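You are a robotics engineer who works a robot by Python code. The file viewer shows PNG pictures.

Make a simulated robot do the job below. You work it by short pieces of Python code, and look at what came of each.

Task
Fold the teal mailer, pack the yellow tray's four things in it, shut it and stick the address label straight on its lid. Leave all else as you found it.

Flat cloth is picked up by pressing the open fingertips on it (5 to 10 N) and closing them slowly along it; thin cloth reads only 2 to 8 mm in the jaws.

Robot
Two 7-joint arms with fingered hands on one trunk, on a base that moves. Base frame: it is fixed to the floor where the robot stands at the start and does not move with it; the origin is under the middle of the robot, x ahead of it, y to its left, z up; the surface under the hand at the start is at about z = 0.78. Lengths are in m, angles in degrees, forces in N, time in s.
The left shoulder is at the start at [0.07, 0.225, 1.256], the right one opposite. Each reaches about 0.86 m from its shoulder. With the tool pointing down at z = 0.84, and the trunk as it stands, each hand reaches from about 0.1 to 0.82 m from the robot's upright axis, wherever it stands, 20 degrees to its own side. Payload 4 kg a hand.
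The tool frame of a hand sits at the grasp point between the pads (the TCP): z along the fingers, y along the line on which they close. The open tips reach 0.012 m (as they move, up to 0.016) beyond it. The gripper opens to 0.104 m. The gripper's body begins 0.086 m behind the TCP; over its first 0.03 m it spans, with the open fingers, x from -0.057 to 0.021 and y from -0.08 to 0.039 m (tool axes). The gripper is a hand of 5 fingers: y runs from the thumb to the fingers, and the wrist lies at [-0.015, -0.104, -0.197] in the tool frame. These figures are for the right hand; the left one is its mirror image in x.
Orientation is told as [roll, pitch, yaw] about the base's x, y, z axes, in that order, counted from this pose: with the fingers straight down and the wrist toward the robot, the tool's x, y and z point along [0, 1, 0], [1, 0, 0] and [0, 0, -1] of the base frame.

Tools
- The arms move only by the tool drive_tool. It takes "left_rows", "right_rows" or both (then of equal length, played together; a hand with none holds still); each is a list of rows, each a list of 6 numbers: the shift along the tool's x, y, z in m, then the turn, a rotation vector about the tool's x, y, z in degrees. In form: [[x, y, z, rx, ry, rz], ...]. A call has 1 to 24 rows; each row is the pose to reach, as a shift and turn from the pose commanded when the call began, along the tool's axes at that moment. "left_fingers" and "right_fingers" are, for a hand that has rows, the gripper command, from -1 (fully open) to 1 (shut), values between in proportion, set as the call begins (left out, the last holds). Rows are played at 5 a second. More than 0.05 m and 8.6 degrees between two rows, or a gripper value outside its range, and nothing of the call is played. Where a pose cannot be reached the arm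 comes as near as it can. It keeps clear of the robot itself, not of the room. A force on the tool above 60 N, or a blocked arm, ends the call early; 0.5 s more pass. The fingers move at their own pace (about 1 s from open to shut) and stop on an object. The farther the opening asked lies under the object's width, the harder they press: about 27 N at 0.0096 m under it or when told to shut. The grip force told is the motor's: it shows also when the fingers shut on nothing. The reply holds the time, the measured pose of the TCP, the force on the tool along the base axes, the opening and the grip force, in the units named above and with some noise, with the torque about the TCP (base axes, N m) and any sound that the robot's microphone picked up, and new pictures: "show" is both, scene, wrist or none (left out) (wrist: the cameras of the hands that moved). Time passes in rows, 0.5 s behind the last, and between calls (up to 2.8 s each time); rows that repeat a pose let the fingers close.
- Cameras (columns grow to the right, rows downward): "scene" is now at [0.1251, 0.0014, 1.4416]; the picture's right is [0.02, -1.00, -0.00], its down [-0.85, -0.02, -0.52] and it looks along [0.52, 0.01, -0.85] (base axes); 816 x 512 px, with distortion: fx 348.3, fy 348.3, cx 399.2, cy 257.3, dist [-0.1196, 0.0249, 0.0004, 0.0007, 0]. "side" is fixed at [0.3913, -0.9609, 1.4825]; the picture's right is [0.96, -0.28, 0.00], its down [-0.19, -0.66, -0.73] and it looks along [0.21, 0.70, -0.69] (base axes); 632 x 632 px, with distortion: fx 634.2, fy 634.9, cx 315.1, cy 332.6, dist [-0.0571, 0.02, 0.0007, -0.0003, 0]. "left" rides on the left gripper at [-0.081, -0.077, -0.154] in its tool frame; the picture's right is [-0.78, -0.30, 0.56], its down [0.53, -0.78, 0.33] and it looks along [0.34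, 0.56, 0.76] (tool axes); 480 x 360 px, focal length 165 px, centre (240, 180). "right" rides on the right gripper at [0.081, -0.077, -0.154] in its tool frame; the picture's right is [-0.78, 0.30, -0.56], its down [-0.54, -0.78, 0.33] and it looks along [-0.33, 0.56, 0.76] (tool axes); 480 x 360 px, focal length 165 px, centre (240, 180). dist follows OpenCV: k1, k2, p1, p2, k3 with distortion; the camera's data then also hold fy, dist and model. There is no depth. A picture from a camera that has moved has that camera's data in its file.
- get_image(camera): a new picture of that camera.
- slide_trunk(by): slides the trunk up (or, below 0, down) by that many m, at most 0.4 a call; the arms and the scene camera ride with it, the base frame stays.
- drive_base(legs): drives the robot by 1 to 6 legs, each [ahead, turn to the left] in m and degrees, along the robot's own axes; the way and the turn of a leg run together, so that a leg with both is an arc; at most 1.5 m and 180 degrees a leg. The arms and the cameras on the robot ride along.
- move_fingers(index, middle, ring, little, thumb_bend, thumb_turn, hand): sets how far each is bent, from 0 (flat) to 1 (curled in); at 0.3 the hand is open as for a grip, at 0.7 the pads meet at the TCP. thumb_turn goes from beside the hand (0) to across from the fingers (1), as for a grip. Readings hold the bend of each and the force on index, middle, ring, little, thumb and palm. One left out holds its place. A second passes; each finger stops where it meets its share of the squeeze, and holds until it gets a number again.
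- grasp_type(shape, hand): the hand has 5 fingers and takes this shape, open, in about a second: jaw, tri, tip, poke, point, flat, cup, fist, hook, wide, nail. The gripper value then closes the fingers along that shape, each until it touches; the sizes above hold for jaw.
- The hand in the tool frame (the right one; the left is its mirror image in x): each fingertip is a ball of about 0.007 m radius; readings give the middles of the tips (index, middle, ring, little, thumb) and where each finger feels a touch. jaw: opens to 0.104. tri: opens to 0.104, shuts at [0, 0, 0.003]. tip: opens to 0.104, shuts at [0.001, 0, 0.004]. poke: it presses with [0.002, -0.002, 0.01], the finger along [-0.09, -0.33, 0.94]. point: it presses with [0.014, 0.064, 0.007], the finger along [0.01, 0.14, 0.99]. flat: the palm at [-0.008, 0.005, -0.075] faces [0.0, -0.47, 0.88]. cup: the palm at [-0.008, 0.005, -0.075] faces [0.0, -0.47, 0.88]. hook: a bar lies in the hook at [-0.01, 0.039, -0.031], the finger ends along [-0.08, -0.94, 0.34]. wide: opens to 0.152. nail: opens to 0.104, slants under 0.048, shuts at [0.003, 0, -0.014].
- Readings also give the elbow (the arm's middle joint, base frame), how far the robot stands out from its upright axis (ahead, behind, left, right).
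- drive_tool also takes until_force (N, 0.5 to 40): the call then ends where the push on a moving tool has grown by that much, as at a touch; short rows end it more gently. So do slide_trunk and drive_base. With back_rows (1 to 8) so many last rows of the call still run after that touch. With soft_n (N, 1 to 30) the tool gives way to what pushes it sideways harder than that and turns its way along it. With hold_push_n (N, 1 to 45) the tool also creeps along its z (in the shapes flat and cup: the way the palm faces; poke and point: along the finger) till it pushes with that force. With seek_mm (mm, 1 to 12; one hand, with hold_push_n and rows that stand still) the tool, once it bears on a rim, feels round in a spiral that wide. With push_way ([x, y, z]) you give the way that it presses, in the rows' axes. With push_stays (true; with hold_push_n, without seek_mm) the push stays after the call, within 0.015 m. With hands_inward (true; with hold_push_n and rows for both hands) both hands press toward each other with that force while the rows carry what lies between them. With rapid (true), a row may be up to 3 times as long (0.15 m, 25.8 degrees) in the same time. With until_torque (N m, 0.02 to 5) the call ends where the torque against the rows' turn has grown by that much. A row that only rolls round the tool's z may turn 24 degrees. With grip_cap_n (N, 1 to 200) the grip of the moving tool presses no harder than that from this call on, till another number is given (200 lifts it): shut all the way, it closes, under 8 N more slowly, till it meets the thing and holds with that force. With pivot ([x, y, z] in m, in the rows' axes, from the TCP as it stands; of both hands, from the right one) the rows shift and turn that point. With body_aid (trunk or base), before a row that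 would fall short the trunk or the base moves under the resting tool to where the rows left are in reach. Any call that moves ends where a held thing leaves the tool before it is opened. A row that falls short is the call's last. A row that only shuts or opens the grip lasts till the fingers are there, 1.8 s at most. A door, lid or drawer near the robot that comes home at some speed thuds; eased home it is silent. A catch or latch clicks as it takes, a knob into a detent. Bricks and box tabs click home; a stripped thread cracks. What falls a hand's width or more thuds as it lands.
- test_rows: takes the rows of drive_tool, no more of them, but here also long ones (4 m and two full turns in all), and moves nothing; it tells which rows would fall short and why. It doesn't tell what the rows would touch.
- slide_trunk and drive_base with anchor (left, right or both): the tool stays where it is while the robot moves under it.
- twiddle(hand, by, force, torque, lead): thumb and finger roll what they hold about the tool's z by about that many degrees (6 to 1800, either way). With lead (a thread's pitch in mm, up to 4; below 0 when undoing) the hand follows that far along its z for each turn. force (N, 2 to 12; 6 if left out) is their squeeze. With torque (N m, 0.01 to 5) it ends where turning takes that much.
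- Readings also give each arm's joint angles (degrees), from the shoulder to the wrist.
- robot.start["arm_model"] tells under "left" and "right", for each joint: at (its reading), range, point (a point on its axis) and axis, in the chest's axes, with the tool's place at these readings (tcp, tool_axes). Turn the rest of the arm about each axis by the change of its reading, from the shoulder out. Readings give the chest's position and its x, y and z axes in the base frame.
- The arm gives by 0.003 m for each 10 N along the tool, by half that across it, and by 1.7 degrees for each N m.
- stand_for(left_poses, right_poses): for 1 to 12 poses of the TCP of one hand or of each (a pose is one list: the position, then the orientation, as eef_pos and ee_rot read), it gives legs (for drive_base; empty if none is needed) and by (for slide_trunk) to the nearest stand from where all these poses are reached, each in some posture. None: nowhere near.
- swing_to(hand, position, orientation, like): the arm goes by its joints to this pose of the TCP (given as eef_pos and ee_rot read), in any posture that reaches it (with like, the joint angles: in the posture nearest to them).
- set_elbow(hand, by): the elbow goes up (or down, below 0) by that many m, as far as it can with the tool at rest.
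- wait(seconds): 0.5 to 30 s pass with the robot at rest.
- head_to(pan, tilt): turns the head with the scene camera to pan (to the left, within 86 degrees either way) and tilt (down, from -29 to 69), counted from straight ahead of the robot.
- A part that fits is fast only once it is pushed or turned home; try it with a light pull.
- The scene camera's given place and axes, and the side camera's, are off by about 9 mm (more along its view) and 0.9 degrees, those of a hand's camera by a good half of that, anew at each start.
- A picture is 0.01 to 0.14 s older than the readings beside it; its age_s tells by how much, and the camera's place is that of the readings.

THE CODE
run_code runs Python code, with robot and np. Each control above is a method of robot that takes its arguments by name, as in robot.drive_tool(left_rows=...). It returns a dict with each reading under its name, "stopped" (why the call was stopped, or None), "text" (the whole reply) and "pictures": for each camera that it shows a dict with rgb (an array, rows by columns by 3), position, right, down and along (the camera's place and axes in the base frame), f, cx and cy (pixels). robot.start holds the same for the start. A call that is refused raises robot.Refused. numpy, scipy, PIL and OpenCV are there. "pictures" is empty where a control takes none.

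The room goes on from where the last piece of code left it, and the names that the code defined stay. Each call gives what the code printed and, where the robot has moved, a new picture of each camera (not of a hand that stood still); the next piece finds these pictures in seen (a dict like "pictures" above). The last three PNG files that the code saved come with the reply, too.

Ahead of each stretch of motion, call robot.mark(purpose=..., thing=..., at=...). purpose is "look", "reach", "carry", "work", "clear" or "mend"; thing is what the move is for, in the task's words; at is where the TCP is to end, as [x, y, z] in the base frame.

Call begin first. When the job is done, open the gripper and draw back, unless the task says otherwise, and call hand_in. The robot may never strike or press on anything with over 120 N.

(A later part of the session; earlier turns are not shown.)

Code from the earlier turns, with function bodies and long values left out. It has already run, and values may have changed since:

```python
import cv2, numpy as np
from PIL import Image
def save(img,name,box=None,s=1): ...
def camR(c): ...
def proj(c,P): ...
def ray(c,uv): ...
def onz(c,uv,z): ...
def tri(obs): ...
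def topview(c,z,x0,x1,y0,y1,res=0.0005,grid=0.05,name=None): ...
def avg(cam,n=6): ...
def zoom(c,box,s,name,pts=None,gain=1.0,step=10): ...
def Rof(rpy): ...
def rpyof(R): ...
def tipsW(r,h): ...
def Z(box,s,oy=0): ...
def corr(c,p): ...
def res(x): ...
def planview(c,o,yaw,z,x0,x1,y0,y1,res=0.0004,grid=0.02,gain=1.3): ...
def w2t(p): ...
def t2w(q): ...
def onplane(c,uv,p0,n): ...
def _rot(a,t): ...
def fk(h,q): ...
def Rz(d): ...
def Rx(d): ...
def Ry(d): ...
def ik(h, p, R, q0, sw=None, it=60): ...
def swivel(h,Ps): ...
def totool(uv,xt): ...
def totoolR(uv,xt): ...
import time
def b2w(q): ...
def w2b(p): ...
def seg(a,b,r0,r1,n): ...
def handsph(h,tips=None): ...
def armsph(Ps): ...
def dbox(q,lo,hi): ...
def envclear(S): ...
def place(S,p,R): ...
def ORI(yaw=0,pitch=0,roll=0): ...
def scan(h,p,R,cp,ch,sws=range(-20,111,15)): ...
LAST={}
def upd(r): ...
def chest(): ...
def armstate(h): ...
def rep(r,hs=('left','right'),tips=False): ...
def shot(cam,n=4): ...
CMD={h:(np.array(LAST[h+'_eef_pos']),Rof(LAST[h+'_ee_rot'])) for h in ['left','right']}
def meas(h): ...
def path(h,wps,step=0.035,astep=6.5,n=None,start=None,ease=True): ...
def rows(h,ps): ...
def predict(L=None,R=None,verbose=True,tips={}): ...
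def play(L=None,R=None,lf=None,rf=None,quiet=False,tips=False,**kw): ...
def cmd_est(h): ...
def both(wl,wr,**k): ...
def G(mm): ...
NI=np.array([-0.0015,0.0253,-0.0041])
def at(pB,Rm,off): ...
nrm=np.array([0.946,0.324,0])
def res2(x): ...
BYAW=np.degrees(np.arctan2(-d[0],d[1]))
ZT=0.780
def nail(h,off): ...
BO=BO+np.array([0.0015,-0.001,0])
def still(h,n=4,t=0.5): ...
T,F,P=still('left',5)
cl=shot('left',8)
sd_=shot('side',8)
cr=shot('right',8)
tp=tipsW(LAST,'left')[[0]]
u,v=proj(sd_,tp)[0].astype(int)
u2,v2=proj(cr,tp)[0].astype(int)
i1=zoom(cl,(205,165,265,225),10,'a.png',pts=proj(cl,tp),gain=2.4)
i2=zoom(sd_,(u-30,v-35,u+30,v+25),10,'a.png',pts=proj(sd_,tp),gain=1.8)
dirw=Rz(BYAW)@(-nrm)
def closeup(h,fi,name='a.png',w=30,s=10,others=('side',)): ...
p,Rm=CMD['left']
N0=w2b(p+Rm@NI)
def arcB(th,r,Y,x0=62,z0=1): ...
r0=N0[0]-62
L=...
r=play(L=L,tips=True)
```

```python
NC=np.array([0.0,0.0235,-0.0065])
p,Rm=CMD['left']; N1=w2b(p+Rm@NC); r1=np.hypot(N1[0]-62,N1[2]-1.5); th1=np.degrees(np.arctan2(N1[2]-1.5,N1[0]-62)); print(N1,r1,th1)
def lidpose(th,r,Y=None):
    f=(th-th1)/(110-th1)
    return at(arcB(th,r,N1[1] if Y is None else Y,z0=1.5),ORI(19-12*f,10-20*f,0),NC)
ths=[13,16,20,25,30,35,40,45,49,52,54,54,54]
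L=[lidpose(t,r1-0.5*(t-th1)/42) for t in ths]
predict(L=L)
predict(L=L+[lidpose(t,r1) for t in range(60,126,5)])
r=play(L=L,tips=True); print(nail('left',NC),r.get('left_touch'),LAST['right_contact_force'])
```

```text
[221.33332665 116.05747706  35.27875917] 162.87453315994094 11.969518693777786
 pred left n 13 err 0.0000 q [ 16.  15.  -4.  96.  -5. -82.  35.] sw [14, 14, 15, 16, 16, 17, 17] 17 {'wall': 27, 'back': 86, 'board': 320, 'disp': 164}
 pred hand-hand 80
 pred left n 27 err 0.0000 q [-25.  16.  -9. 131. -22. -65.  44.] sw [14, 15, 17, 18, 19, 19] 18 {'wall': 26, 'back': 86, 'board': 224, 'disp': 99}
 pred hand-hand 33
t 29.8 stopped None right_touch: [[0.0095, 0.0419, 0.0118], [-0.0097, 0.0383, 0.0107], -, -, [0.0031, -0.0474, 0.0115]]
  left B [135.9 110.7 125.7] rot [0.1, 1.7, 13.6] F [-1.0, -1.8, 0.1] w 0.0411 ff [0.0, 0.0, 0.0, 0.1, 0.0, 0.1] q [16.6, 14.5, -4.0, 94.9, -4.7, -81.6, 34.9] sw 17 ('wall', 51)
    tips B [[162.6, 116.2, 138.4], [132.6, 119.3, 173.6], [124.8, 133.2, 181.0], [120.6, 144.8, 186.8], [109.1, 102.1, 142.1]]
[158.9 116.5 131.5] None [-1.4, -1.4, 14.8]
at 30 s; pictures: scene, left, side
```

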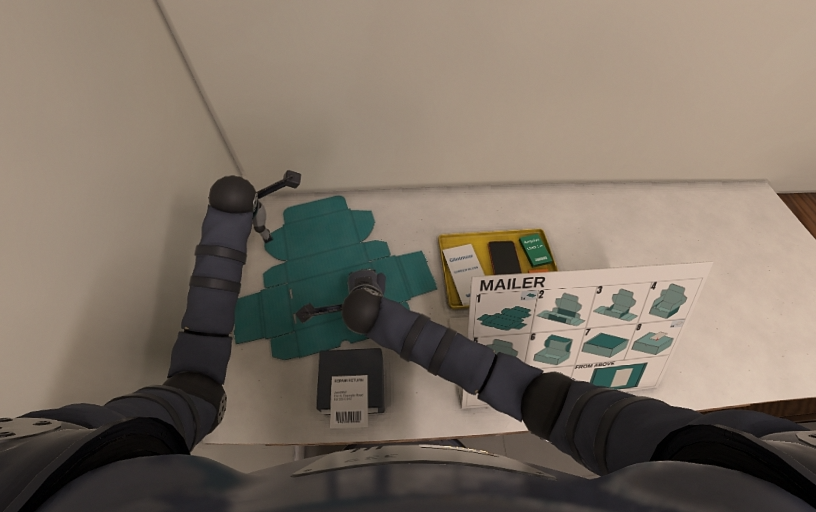

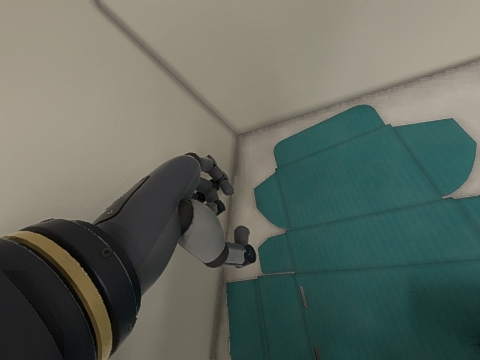

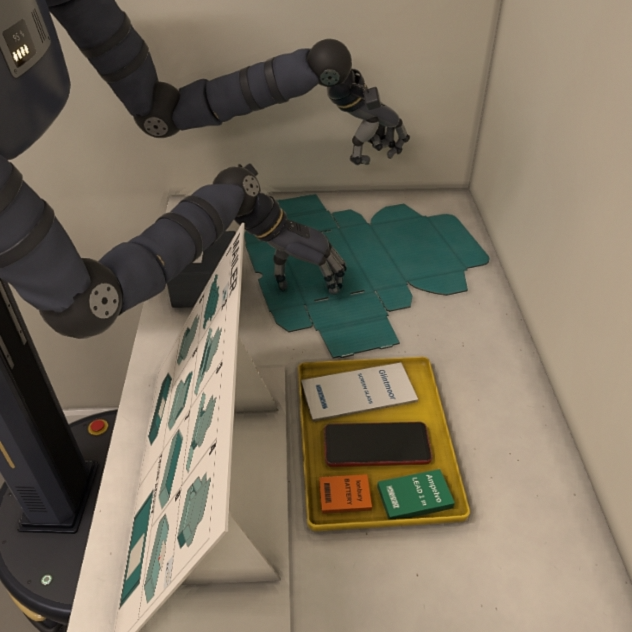

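```python
def _mir(P,s): return [(x,y*s) for x,y in P]
def _arc(cx,cy,r,a0,a1,n=5): return [(cx+r*np.cos(t),cy+r*np.sin(t)) for t in np.radians(np.linspace(a0,a1,n))]
PAN={} # name:(parent,hinge point,axis,polygon)
PAN['base']=(None,None,None,[(-61.5,-102.5),(61.5,-102.5),(61.5,102.5),(-61.5,102.5)])
PAN['F']=('base',(-61.5,0),(0,1,0),[(-61.5,-100),(-61.5,100),(-124,100)]+_arc(-124,0,10,90,-90)+[(-124,-100)])
PAN['B']=('base',(61.5,0),(0,-1,0),[(61.5,-100),(124.5,-100),(124.5,100),(61.5,100)])
PAN['lid']=('B',(124.5,0),(0,-1,0),[(124.5,-91),(244,-91),(244,91),(124.5,91)])
PAN['tuck']=('lid',(244,0),(0,-1,0),[(244,-86.5)]+_arc(281,-67,19,-90,0)+_arc(281,67,19,0,90)+[(244,86.5)])
for s,n in ((1,'L'),(-1,'R')):
    ear=[(64.5,100),(64.5,157),(106,157),(119.5,131),(122,100)]
    PAN['eB'+n]=('B',(0,100*s),(s,0,0),_mir(ear,s))
    PAN['eF'+n]=('F',(0,100*s),(s,0,0),_mir([(-x,y) for x,y in ear],s))
    PAN['o'+n]=('base',(0,102.5*s),(s,0,0),_mir([(-62,102.5),(62,102.5),(62,166.5),(-62,166.5)],s))
    PAN['s'+n]=('o'+n,(0,166.5*s),(s,0,0),_mir([(-59,166.5),(59,166.5),(59,173),(-59,173)],s))
    PAN['i'+n]=('s'+n,(0,173*s),(s,0,0),_mir([(-59,173),(59,173),(55.5,233.2),(43,233.2),(42,236),(22,236),(21,233.2),(-21,233.2),(-22,236),(-42,236),(-43,233.2),(-55.5,233.2)],s))
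    PAN['f'+n]=('lid',(0,91*s),(s,0,0),_mir([(127,91),(130,102),(138,114),(150,126),(164,137),(178,145),(217.7,145),(236.5,91)],s))
BOX={k:0.0 for k in PAN if k!='base'}; BOX.update(x=BO[0]*1000,y=BO[1]*1000,yaw=BYAW)
def frames(S):
    Fr={}
    def get(n):
        if n in Fr: return Fr[n]
        par,hp,ax,_=PAN[n]
        if par is None: Fr[n]=(Rz(S['yaw']),np.array([S['x'],S['y'],ZT*1000+1.5]))
        else:
            Rp,tp=get(par); Q=_rot(np.array(ax,float),np.radians(S[n])); h=np.array([hp[0],hp[1],0.])
            Fr[n]=(Rp@Q,tp+Rp@(h-Q@h))
        return Fr[n]
    for n in PAN: get(n)
    return Fr
def ppt(S,n,xyz,Fr=None):
    Rm,t=(Fr or frames(S))[n]; a=np.atleast_2d(np.array(xyz,float))
    if a.shape[1]==2: a=np.c_[a,np.zeros(len(a))]
    return (a@Rm.T+t)/1000
def _dens(P,k=3):
    P=np.array(P,float); Q=np.roll(P,-1,0); return np.concatenate([P+(Q-P)*t for t in np.arange(k)/k],1).reshape(-1,2)
PD={n:_dens(v[3]) for n,v in PAN.items()}
def polys(S): Fr=frames(S); return {n:ppt(S,n,PD[n],Fr) for n in PAN}
def _clip(c,P):
    d=(P-np.array(c['position']))@np.array(c['along'])-0.02; out=[]
    for i in range(len(P)):
        j=(i+1)%len(P)
        if d[i]>0: out.append(P[i])
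        if d[i]*d[j]<0: out.append(P[i]+(P[j]-P[i])*d[i]/(d[i]-d[j]))
    return np.array(out)
def rmask(c,PL,ss=3):
    H,W=c['rgb'].shape[:2]; m=np.zeros((H*ss,W*ss),np.uint8)
    for P in PL.values():
        P=_clip(c,P)
        if len(P)>2: cv2.fillPoly(m,[np.round(np.clip((proj(c,P)+0.5)*ss-0.5,-2e4,2e4)*16).astype(np.int32)],255,shift=4)
    m=cv2.resize(m,(W,H),interpolation=cv2.INTER_AREA)
    return m.astype(np.float32)/255
def robot_sph():
    cp,Rc=chest(); out=[]
    for h in ['left','right']:
        Ps=fk(h,LAST[h+'_joint angles'])[2]@Rc.T+cp
        out+=[armsph(Ps)[5:],place(handsph(h,LAST[h+'_fingertips']),*meas(h))]
    return np.vstack(out)
def prep(c):
    im=c['rgb'].astype(np.float32); r,g,b=im[...,0],im[...,1],im[...,2]
    t=(g-r)/(g+4); teal=(t>0.25)&(b>0.72*g)&(b<1.2*g)
    lum=im.mean(2); bgl=np.percentile(lum[~teal],70)
    dark=(~cv2.dilate(teal.astype(np.uint8),np.ones((3,3))).astype(bool))&(lum<0.5*bgl)
    W=1-cv2.dilate(dark.astype(np.uint8),np.ones((5,5))).astype(np.float32)
    S=c['sph']; d=(S[:,:3]-np.array(c['position']))@np.array(c['along']); uv=proj(c,S[:,:3]); m=np.zeros(W.shape,np.uint8)
    for (u,v),dd,rr in zip(uv,d,S[:,3]):
        if dd>rr+0.02 and abs(u)<3000 and abs(v)<3000: cv2.circle(m,(int(u),int(v)),int(c['f']*rr/dd*1.1+2),1,-1)
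    W*=1-m*(~teal)
    k=lambda a,mk: cv2.GaussianBlur(a*mk,(0,0),4)/(cv2.GaussianBlur(mk,(0,0),4)+1e-6)
    ti=cv2.erode(teal.astype(np.uint8),np.ones((3,3))).astype(np.float32); bi=1-cv2.dilate(teal.astype(np.uint8),np.ones((5,5))).astype(np.float32)
    a=np.clip((k(r,bi)-r)/np.maximum(k(r,bi)-k(r,ti),8),0,1); a[ti>0]=1; a[bi>0]=0
    c['teal']=a.astype(np.float32); c['W']=W; return c
HIST=[]
def look(ks=('scene','side','left','right'),n=3):
    V={}
    for k in ks:
        c=shot(k,n); c['sph']=robot_sph(); V[k]=prep(c)
    HIST.append(V); return V
def fit(V,free,S=None,sig=(4,1.5,0.8),tie=None,prior=None):
    S=dict(BOX if S is None else S)
    def setv(x):
        T=dict(S); T.update(zip(free,map(float,x)))
        if tie: tie(T)
        return T
    x=np.array([S[k] for k in free],float); x0=x.copy()
    for sg in sig:
        PL=polys(setv(x)); roi={}
        for k,c in V.items():
            m=rmask(c,PL); e=cv2.morphologyEx((m>0.5).astype(np.uint8),cv2.MORPH_GRADIENT,np.ones((3,3)))
            roi[k]=cv2.dilate(e,np.ones((int(6*sg+3),)*2)).astype(bool)
        def rs(x):
            PL=polys(setv(x)); return np.concatenate([cv2.GaussianBlur((rmask(c,PL)-c['teal'])*c['W'],(0,0),sg)[roi[k]]*(1 if k in('scene','side') else 0.6) for k,c in V.items()])
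        for it in range(4):
            r0=rs(x); hs=np.array([0.4 if k=='yaw' else (0.8 if k in 'xy' else 1.5) for k in free])*max(1,sg/2)
            J=np.stack([(rs(x+np.eye(len(x))[i]*hs[i])-r0)/hs[i] for i in range(len(x))],1)
            w=1/(1+(r0/0.35)**2); A=J.T@(J*w[:,None]); dx=-np.linalg.solve(A+0.003*np.eye(len(x)),J.T@(w*r0)); x+=np.clip(dx,-8,8)
            if np.abs(dx).max()<0.08: break
    T=setv(x); print('fit',{k:round(T[k],1) for k in free},'sd',np.round(1.0/np.sqrt(np.diag(A)+1e-4),1),'rms %.3f'%np.sqrt(np.mean(r0**2)))
    return T
def overlay(V,S=None,name='a.png',H=620,ks=None,extra=None,draw=True):
    S=S or BOX; PL=polys(S); ims=[]
    for k in (ks or V):
        c=V[k]; uv=np.vstack([proj(c,P) for P in PL.values()]); uv=uv[np.abs(uv).max(1)<3000]; h,w=c['rgb'].shape[:2]
        if len(uv)==0: continue
        x0,y0=np.maximum(uv.min(0)-15,0).astype(int); x1,y1=np.minimum(uv.max(0)+15,[w,h]).astype(int)
        if x1-x0<20 or y1-y0<20: continue
        s=min(H/(y1-y0),820/(x1-x0)); crop=c['rgb'][y0:y1,x0:x1].astype(np.float32); g=min(2.6,150/max(np.median(crop[...,1]),30))
        im=np.ascontiguousarray(cv2.resize(np.clip(crop*g,0,255).astype(np.uint8),None,fx=s,fy=s,interpolation=cv2.INTER_CUBIC))
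        if draw:
            for P in PL.values():
                P=_clip(c,P)
                if len(P)>2: cv2.polylines(im,[np.round(np.clip((proj(c,P)-[x0,y0]+0.5)*s,-2e4,2e4)).astype(np.int32)],True,(255,60,60),1,cv2.LINE_AA)
        if extra is not None:
            for u,v in (proj(c,extra)-[x0,y0]+0.5)*s:
                if abs(u)<5000: cv2.drawMarker(im,(int(u),int(v)),(255,255,0),cv2.MARKER_CROSS,9,1)
        cv2.putText(im,'%s %d,%d x%.2f'%(k,x0,y0,s),(4,14),0,0.5,(255,255,0),1)
        ims.append(np.pad(im,((0,max(0,H+2-im.shape[0])),(0,4),(0,0)))[:H])
    if len(ims)>2:
        a=np.hstack(ims[:2]); b=np.hstack(ims[2:]); w=max(a.shape[1],b.shape[1]); im=np.vstack([np.pad(a,((0,0),(0,w-a.shape[1]),(0,0))),np.pad(b,((0,0),(0,w-b.shape[1]),(0,0)))])
    else: im=np.hstack(ims)
    Image.fromarray(im).save(name)
def setbox(S):
    global BOX,BO,BYAW
    BOX=dict(S); BO=np.array([S['x']/1000,S['y']/1000,ZT]); BYAW=S['yaw']
t0=time.time(); V=look(); S=fit(V,['x','y','yaw','B','lid','fL'],sig=(2,0.8)); print(time.time()-t0,BOX['x'],BOX['y'],BOX['yaw'])
overlay(V,S,H=520)
```

```text
fit {'x': 666.0, 'y': -71.1, 'yaw': -0.2, 'B': 2.3, 'lid': -2.8, 'fL': -1.2} sd [0.1 0.1 0.  0.1 0.1 0.5] rms 0.094
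7.783525705337524 667.8209709457985 -70.9871404381419 -0.6564025691191434
at 30 s; pictures: a.png
```

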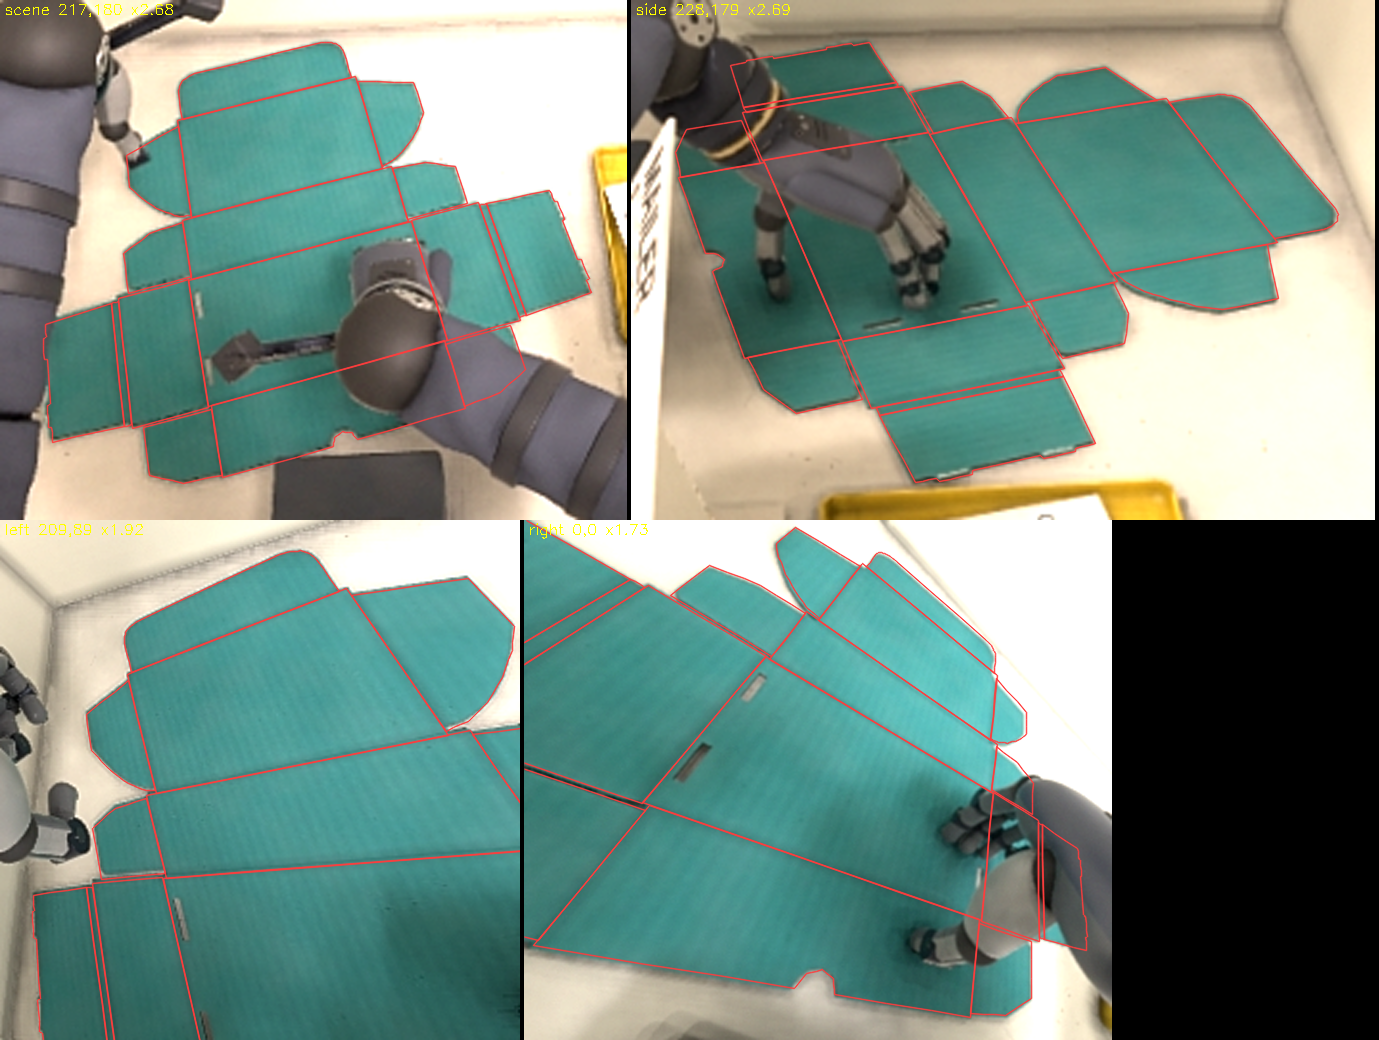

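```python
S['B']=0;S['lid']=0;S['fL']=0; setbox(S)
robot.mark(purpose='mend',thing='teal mailer',at=list(map(float,b2w([208,102,0]))))
r=robot.move_fingers(hand='left',middle=0.0,ring=0.0); rep(r,['left'],True); print(r['left_fingertips'],r['left_bend'])
RN=ORI(15,4,0); E0=np.array([229.9,110,0])
L=path('left',[at(E0+7*nrm+[-5,0,45],RN,NC),at(E0+6*nrm+[0,0,6],RN,NC)])
predict(L=L)
p,Rm=L[-1]; print(np.round(w2b(p+np.array(LAST['left_fingertips'])@Rm.T),1))
```

```text
t 31.1 stopped None right_touch: [[0.0102, 0.0408, 0.0124], [-0.0104, 0.0378, 0.0111], -, -, [0.0026, -0.0466, 0.0106]]
  left B [138.5 109.4 125.6] rot [0.1, 1.7, 13.6] F [0.4, 0.5, 0.7] w 0.0412 ff [0.0, 0.0, 0.0, 0.1, 0.0, 0.0] q [16.6, 14.4, -4.1, 94.9, -4.7, -81.6, 35.0] sw 17 ('wall', 52)
    tips B [[166.3, 114.5, 139.1], [144.8, 121.1, 145.1], [139.3, 137.6, 152.0], [123.5, 143.7, 186.7], [111.6, 101.1, 142.0]]
[[-0.0017, 0.0278, -0.0143], [0.0099, 0.0083, -0.0197], [0.0272, 0.0067, -0.0266], [0.037, -0.0082, -0.0608], [-0.0016, -0.0286, -0.0156]] [0.63, 0.76, 0.78, 0.96, 0.43, 1.0]
 pred left n 6 err 0.0000 q [ 31.  11.  -6.  52.  -7. -55.  38.] sw [16, 16, 16, 15, 15, 15] 15 {'wall': 29, 'back': 75, 'board': 335, 'disp': 164}
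 pred hand-hand 69
[[240.7 111.6  13.5]
 [219.3 117.8  20.2]
 [213.7 134.2  27.2]
 [199.1 140.5  62.4]
 [186.4  97.1  18.7]]
at 31 s; pictures: scene, side
```

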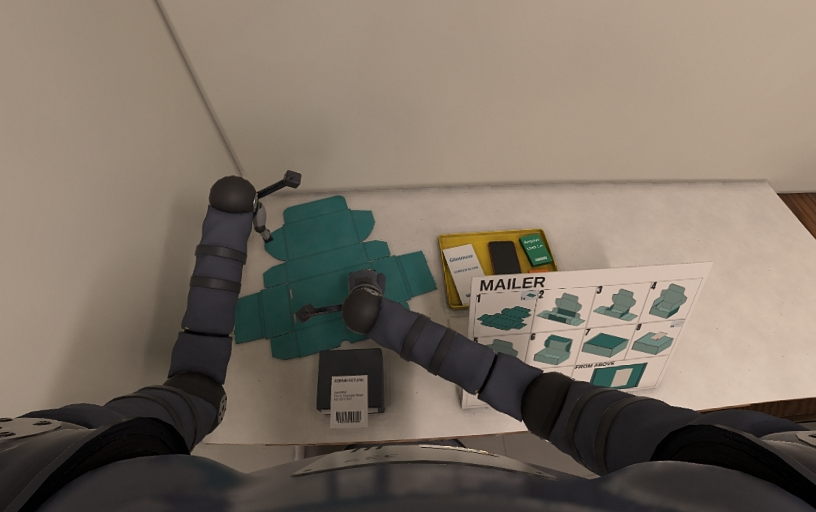

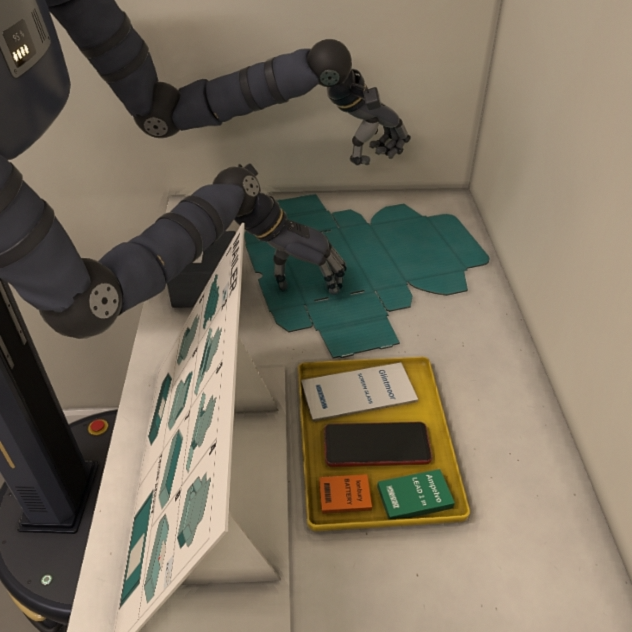

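```python
L=path('left',[at(E0+7*nrm+[-8,0,50],RN,NC)],step=0.03)
r=play(L=L,tips=True); print(r['left_fingertips'],r['left_bend'],r['left_shape'])
```

```text
t 32.6 stopped None right_touch: [[0.0106, 0.0417, 0.0121], [-0.0102, 0.0377, 0.0112], -, -, [0.0027, -0.0466, 0.0109]]
  left B [206.2 104.4  42.1] rot [0.1, 4.4, 15.0] F [0.2, 0.7, 0.3] w 0.0402 ff [0.0, 0.0, 0.0, 0.1, 0.0, 0.1] q [28.4, 12.0, -5.1, 62.9, -5.8, -63.9, 36.5] sw 15 ('wall', 70)
    tips B [[232.7, 110.3, 54.3], [270.8, 132.3, 43.0], [257.9, 149.5, 49.4], [193.1, 139.0, 103.4], [180.3, 95.6, 59.8]]
[[-0.0012, 0.0261, -0.0142], [0.01, 0.0694, -0.0062], [0.03, 0.061, -0.012], [0.037, -0.0082, -0.0608], [-0.0016, -0.0286, -0.0156]] [0.65, 0.25, 0.31, 0.96, 0.43, 1.0] fingers
at 33 s; pictures: scene, left, side
```

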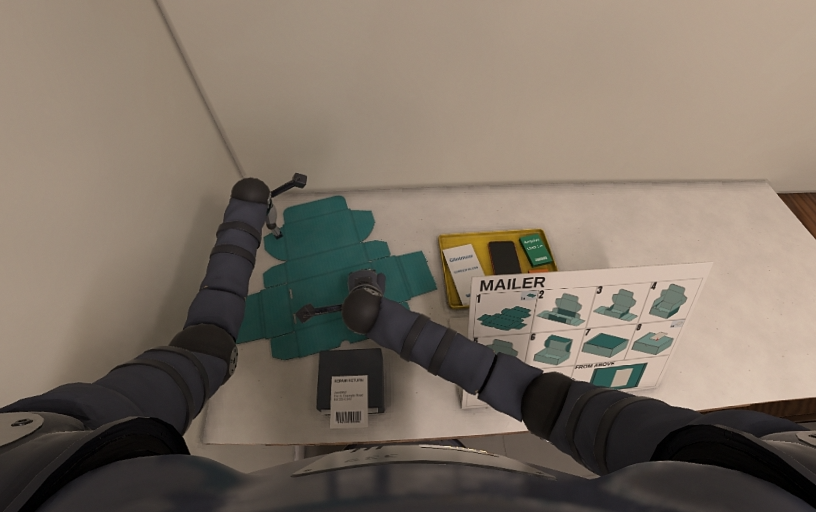

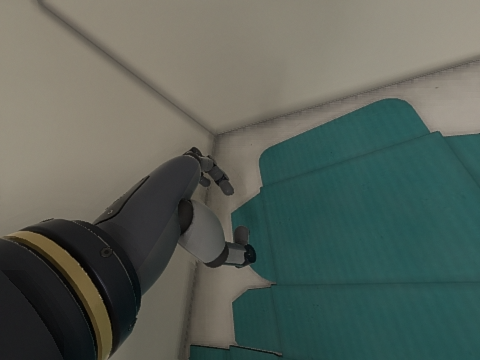

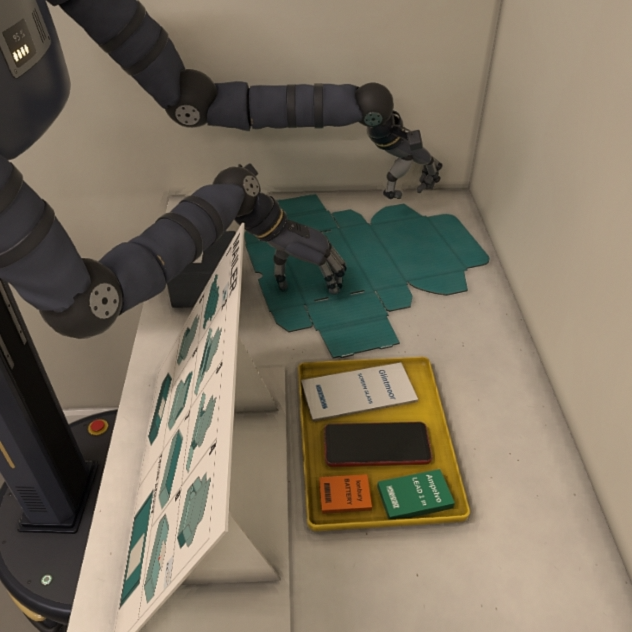

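```python
r=robot.wait(seconds=1.0); upd(r); print(r['left_fingertips'],r['left_bend'])
tw=w2b(tipsW(LAST,'left')); print(np.round(tw,1),nail('left',NC))
assert tw[1,2]-7.5>nail('left',NC)[2]+1 and tw[2,2]-7.5>nail('left',NC)[2]+1
L=path('left',[at(E0+6*nrm+[0,0,7],RN,NC)],step=0.02)
r=play(L=L,quiet=True)
L=path('left',[at(E0+5*nrm+[0,0,-4],RN,NC)],step=0.002,ease=False)
r=play(L=L,until_force=2.5,tips=True); print(nail('left',NC),r.get('left_touch'))
p,Rm=CMD['left']; dirw=Rz(BYAW)@(-nrm)
L=path('left',[(p+dirw*0.012+[0,0,-0.0008],Rm)],step=0.002,ease=False)
r=play(L=L,until_force=4,tips=True); print(nail('left',NC),r.get('left_touch'),LAST['right_contact_force'])
closeup('left',0)
```

```text
[[-0.0012, 0.0261, -0.0142], [0.0098, 0.0863, -0.009], [0.031, 0.0766, -0.0121], [0.037, -0.0082, -0.0608], [-0.0016, -0.0286, -0.0156]] [0.65, 0.13, 0.19, 0.96, 0.43, 1.0]
[[232.6 110.5  54.3]
 [287.2 136.9  44.5]
 [272.5 154.8  48.3]
 [193.  139.2 103.4]
 [180.2  95.8  59.8]] [229.2 110.9  46.8]
Traceback (most recent call last):
  File "code30", line 4, in <module>
    assert tw[1,2]-7.5>nail('left',NC)[2]+1 and tw[2,2]-7.5>nail('left',NC)[2]+1
           ^^^^^^^^^^^^^^^^^^^^^^^^^^^^^^^^^^^^^^^^^^^^^^^^^^^^^^^^^^^^^^^^^^^^^
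AssertionError
at 34 s; pictures: scene, side
```

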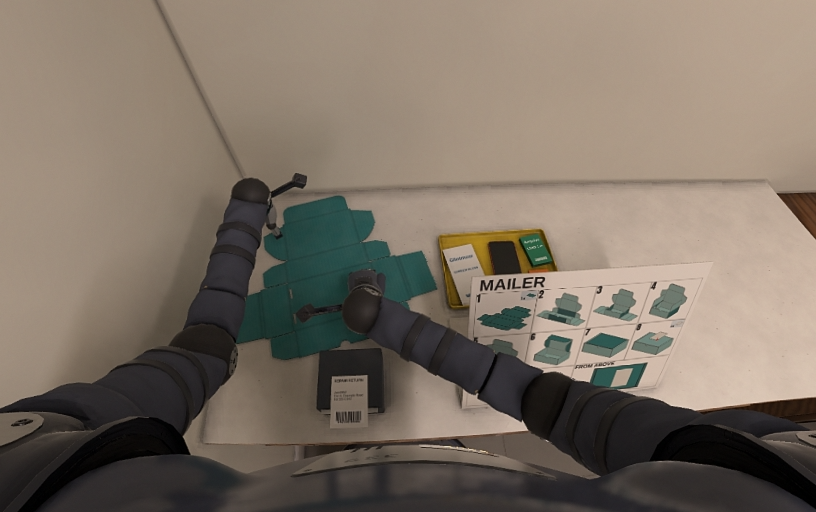

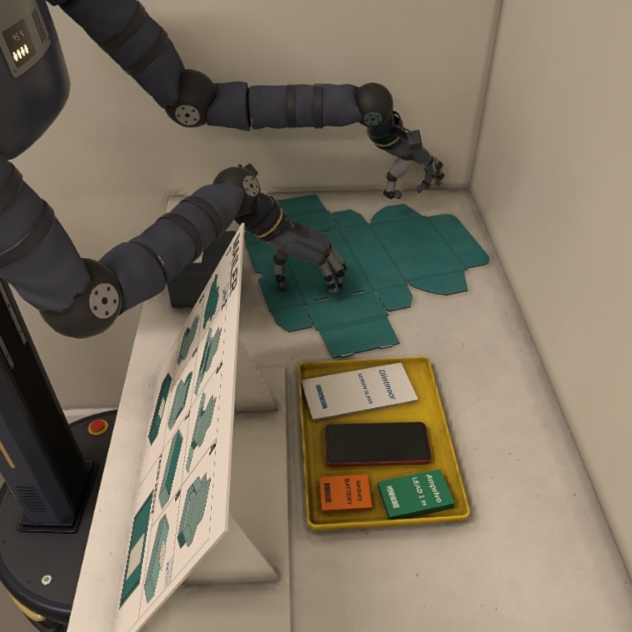

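```python
r=robot.move_fingers(hand='left',thumb_turn=0.6); upd(r); print(r['left_fingertips'],r['left_bend'])
RN=ORI(15,-3,0)
L=path('left',[at(E0+7*nrm+[0,0,24],RN,NC)],step=0.012)
r=play(L=L,tips=True); print(r['left_fingertips'],r['left_bend'],nail('left',NC))
```

```text
[[-0.0012, 0.0261, -0.0142], [0.0111, 0.1054, -0.0178], [0.032, 0.0964, -0.0216], [0.037, -0.0082, -0.0608], [-0.0396, -0.0285, -0.0228]] [0.65, 0.01, 0.02, 0.96, 0.43, 0.74]
t 36.2 stopped None right_touch: [[0.0108, 0.0421, 0.0125], [-0.0102, 0.0383, 0.0113], -, -, [0.0027, -0.0474, 0.0107]]
  left B [216.2 104.5  13.1] rot [-0.1, -2.7, 14.9] F [0.2, 0.5, -0.3] w 0.0598 ff [0.0, 0.0, 0.0, 0.1, 0.0, 0.0] q [26.7, 12.0, -8.3, 58.5, -12.0, -52.8, 44.1] sw 18 ('wall', 70)
    tips B [[241.0, 110.0, 28.5], [315.3, 141.4, 36.5], [301.3, 160.6, 41.7], [195.9, 137.4, 73.4], [201.5, 48.1, 39.5]]
[[-0.0012, 0.0261, -0.0142], [0.0098, 0.1063, -0.0184], [0.032, 0.098, -0.0241], [0.037, -0.0082, -0.0608], [-0.0507, -0.0276, -0.0276]] [0.65, 0.01, 0.01, 0.96, 0.43, 0.47] [238.6 110.5  20.7]
at 36 s; pictures: scene, left, side
```

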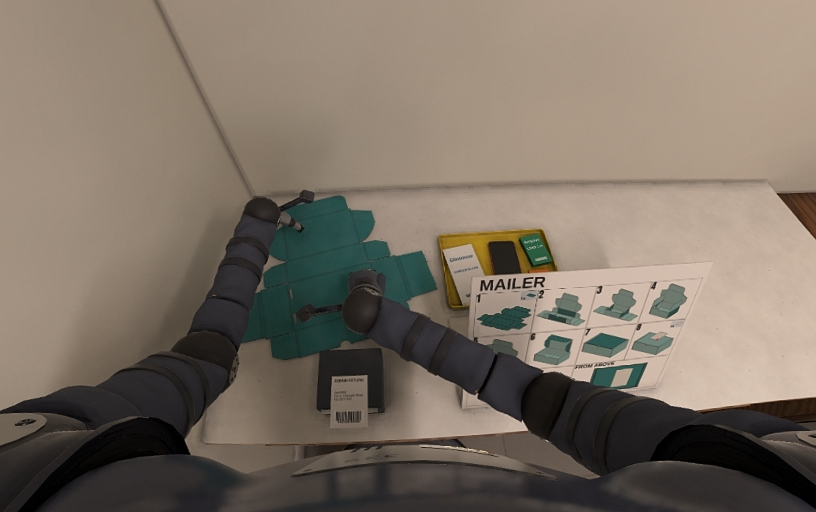

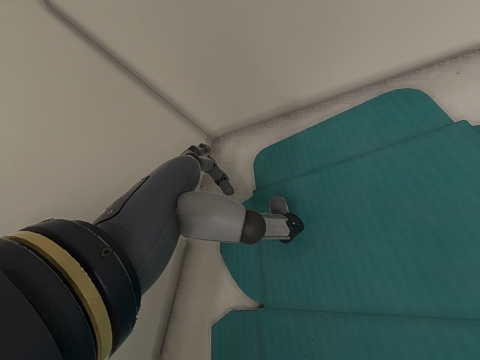

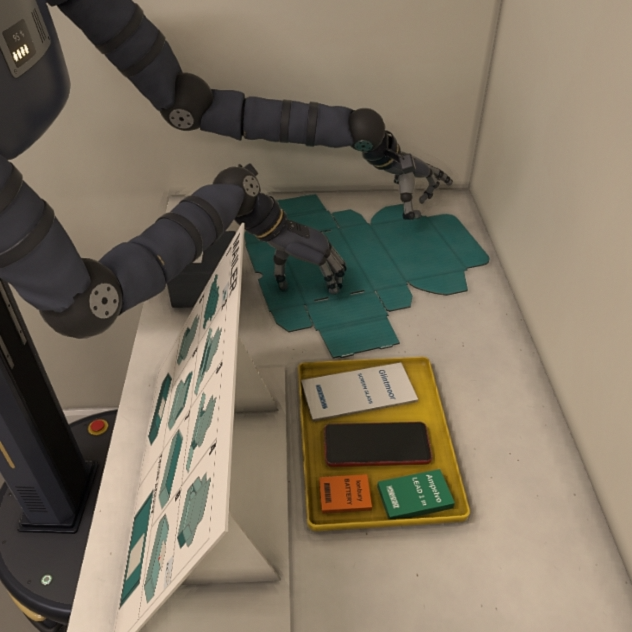

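```python
def sync(h): CMD[h]=meas(h)
sync('left')
robot.mark(purpose='work',thing='teal mailer',at=list(map(float,at(E0,RN,NC)[0])))
L=path('left',[at(E0+5*nrm+[0,0,7],RN,NC),at(E0+5*nrm+[0,0,-4],RN,NC)],step=0.003,ease=False)
r=play(L=L,until_force=2.5,tips=True); print(nail('left',NC),r.get('left_touch'))
p,Rm=CMD['left']; dirw=Rz(BYAW)@(-nrm)
L=path('left',[(p+dirw*0.012+[0,0,-0.0008],Rm)],step=0.002,ease=False)
r=play(L=L,until_force=4,tips=True); print(nail('left',NC),r.get('left_touch'),LAST['right_contact_force'])
closeup('left',0)
```

```text
t 38.7 stopped stopped in row 9 (left hand): the force on the tool changed by as much as was asked; the commanded pose now lies on the row's line, as far along as the tool got left_touch: [[-0.0049, 0.0232, -0.0073], -, -, -, -] right_touch: [[0.0111, 0.0416, 0.0114], [-0.0098, 0.0385, 0.011], -, -, [0.0029, -0.0473, 0.0103]]
  left B [213.1 107.2  -8.7] rot [0.3, -3.1, 14.8] F [0.5, -1.0, 0.9] w 0.0638 ff [1.1, 0.0, 0.1, 0.0, 0.0, 0.0] q [26.7, 11.4, -8.5, 54.2, -14.1, -48.8, 46.1] sw 18 ('wall', 74)
    tips B [[237.9, 112.5, 6.9], [312.1, 143.8, 15.5], [298.1, 163.0, 20.8], [192.5, 139.6, 51.8], [202.6, 44.6, 21.6]]
[235.4 113.1  -0.9] [[-0.0049, 0.0232, -0.0073], None, None, None, None]
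t 40.6 stopped stopped in row 7 (left hand): the force on the tool changed by as much as was asked; the commanded pose now lies on the row's line, as far along as the tool got left_touch: [[0.0, 0.025, -0.0088], -, -, -, -] right_touch: [[0.009, 0.0422, 0.0124], [-0.0098, 0.0385, 0.0111], -, -, [0.0028, -0.047, 0.0115]]
  left B [206.4 105.1  -7.6] rot [0.2, -3.3, 14.9] F [2.2, 0.5, 2.2] w 0.0658 ff [3.0, 0.0, 0.0, 0.1, 0.0, 0.1] q [25.4, 12.2, -10.2, 56.6, -13.7, -49.9, 47.7] sw 19 ('wall', 69)
    tips B [[234.4, 110.9, 8.3], [305.3, 141.8, 16.9], [291.2, 161.0, 22.2], [185.5, 137.5, 52.8], [195.9, 42.4, 22.7]]
[2.287e+02 1.111e+02 2.000e-01] [[0.0, 0.025, -0.0088], None, None, None, None] [-0.7, -1.4, 15.0]
at 41 s; pictures: scene, left, side, a.png
```

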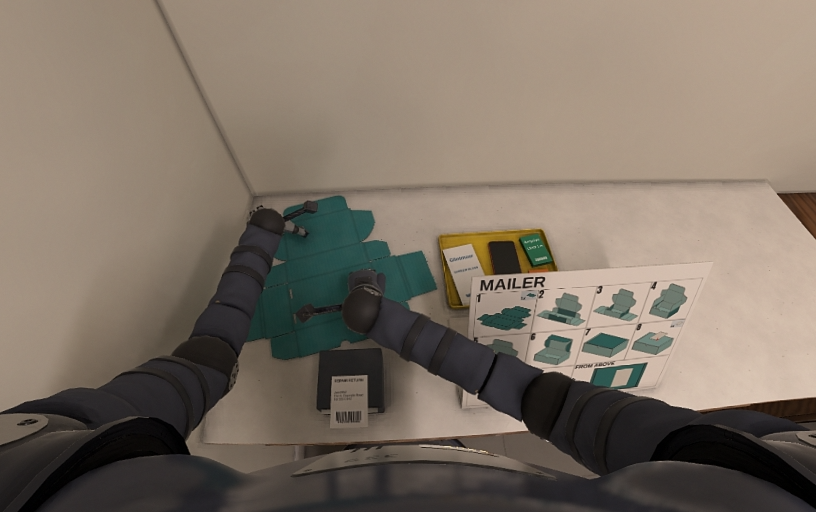

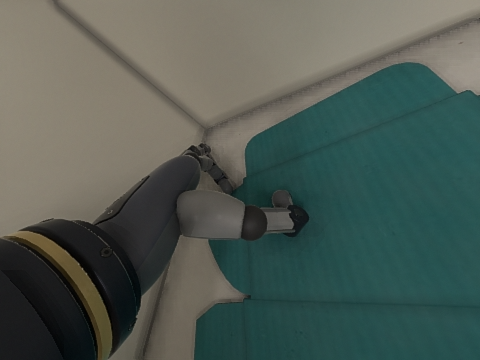

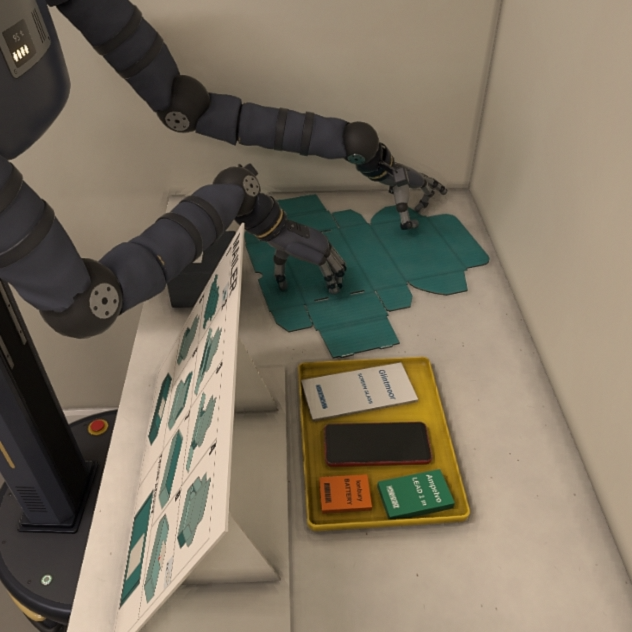

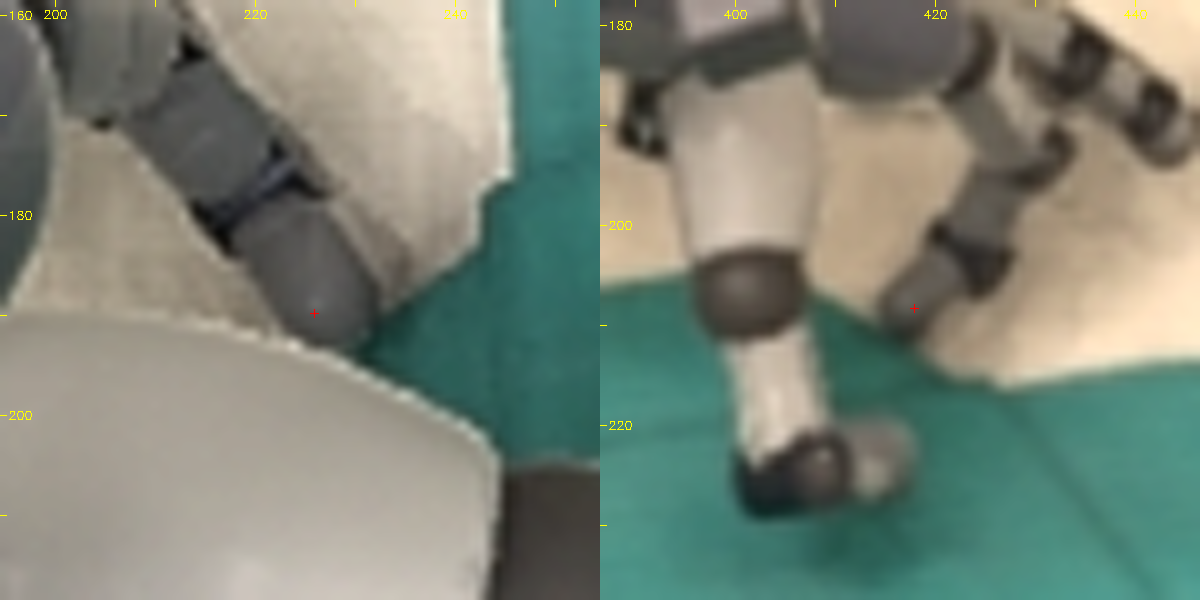

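```python
p,Rm=CMD['left']
L=[(p+dirw*0.0012+[0,0,0.0003],Rm),(p+dirw*0.0025+[0,0,0.0006],Rm)]+[(p+dirw*0.0025+[0,0,0.0006],Rm)]*2
r=play(L=L,tips=True); print(nail('left',NC),r.get('left_touch'),r['left_fingertips'][0],LAST['right_contact_force'])
closeup('left',0)
```

```text
t 41.4 stopped None left_touch: [[0.0016, 0.0279, -0.0085], -, -, -, -] right_touch: [[0.0099, 0.0418, 0.0122], [-0.0096, 0.0378, 0.0116], -, -, [0.0027, -0.0468, 0.0112]]
  left B [204.3 104.   -5.3] rot [0.2, -3.4, 15.0] F [2.9, 3.3, 2.1] w 0.067 ff [5.3, 0.0, 0.0, 0.0, 0.0, 0.1] q [25.0, 12.1, -10.2, 57.5, -13.8, -50.3, 47.8] sw 19 ('wall', 69)
    tips B [[233.5, 111.1, 9.5], [303.1, 141.0, 19.4], [289.0, 160.1, 24.7], [183.3, 136.5, 55.0], [193.8, 41.4, 25.0]]
[226.6 110.1   2.6] [[0.0016, 0.0279, -0.0085], None, None, None, None] [-0.0008, 0.0309, -0.013] [-0.5, -1.1, 15.0]
at 41 s; pictures: scene, side, a.png
```

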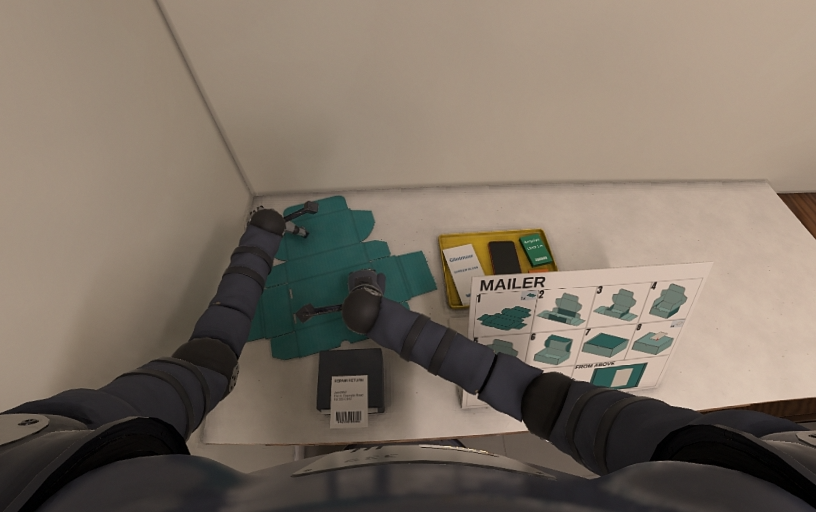

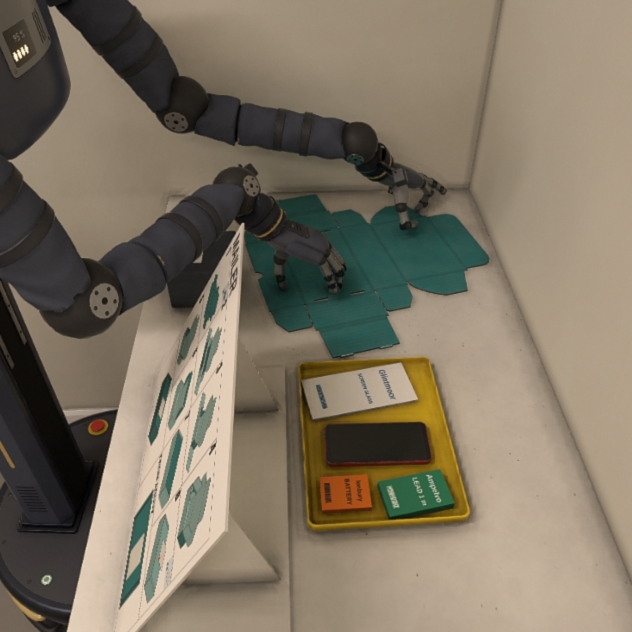

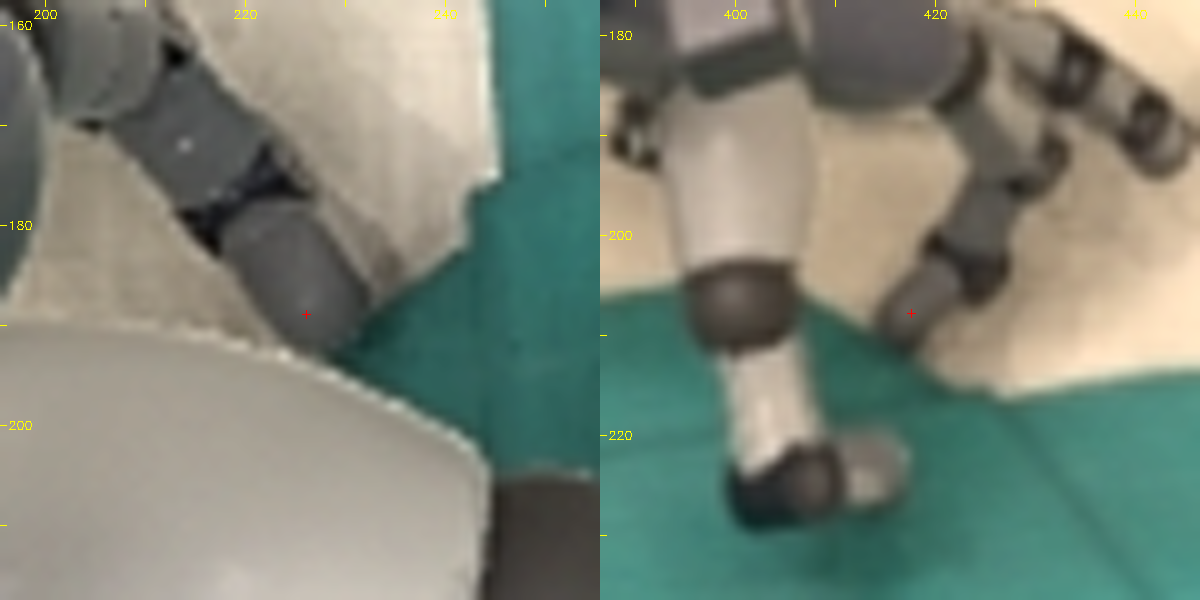

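```python
p,Rm=CMD['left']; NC2=np.array([0,0.027,-0.0065]); N0=w2b(p+Rm@NC2); print(N0)
L=[at(N0+[0,0,-1.3*f],ORI(15,-3.3+8.3*f,0),NC2) for f in (0.25,0.5,0.75,1,1,1)]
r=play(L=L,tips=True); print(nail('left',NC2),r.get('left_touch'),r['left_fingertips'][0])
closeup('left',0)
```

```text
[229.39281257 111.08028172   0.40390038]
t 42.7 stopped None left_touch: [[0.0018, 0.0284, -0.0077], -, -, -, -] right_touch: [[0.0104, 0.0423, 0.0119], [-0.0101, 0.0373, 0.0103], -, -, [0.0023, -0.0466, 0.0109]]
  left B [203.9 104.4  -2.4] rot [-0.1, 4.8, 14.9] F [3.6, 3.5, 2.6] w 0.0671 ff [6.8, 0.0, 0.0, 0.1, 0.0, 0.0] q [29.4, 12.5, -8.9, 53.5, -4.9, -55.9, 40.3] sw 19 ('wall', 68)
    tips B [[235.8, 111.7, 8.6], [305.1, 141.9, 7.0], [291.8, 161.4, 13.4], [191.3, 139.5, 58.8], [197.7, 43.2, 31.7]]
[230.4 111.6   1.8] [[0.0018, 0.0284, -0.0077], None, None, None, None] [-0.0013, 0.0317, -0.0137]
at 43 s; pictures: scene, left, side, a.png
```

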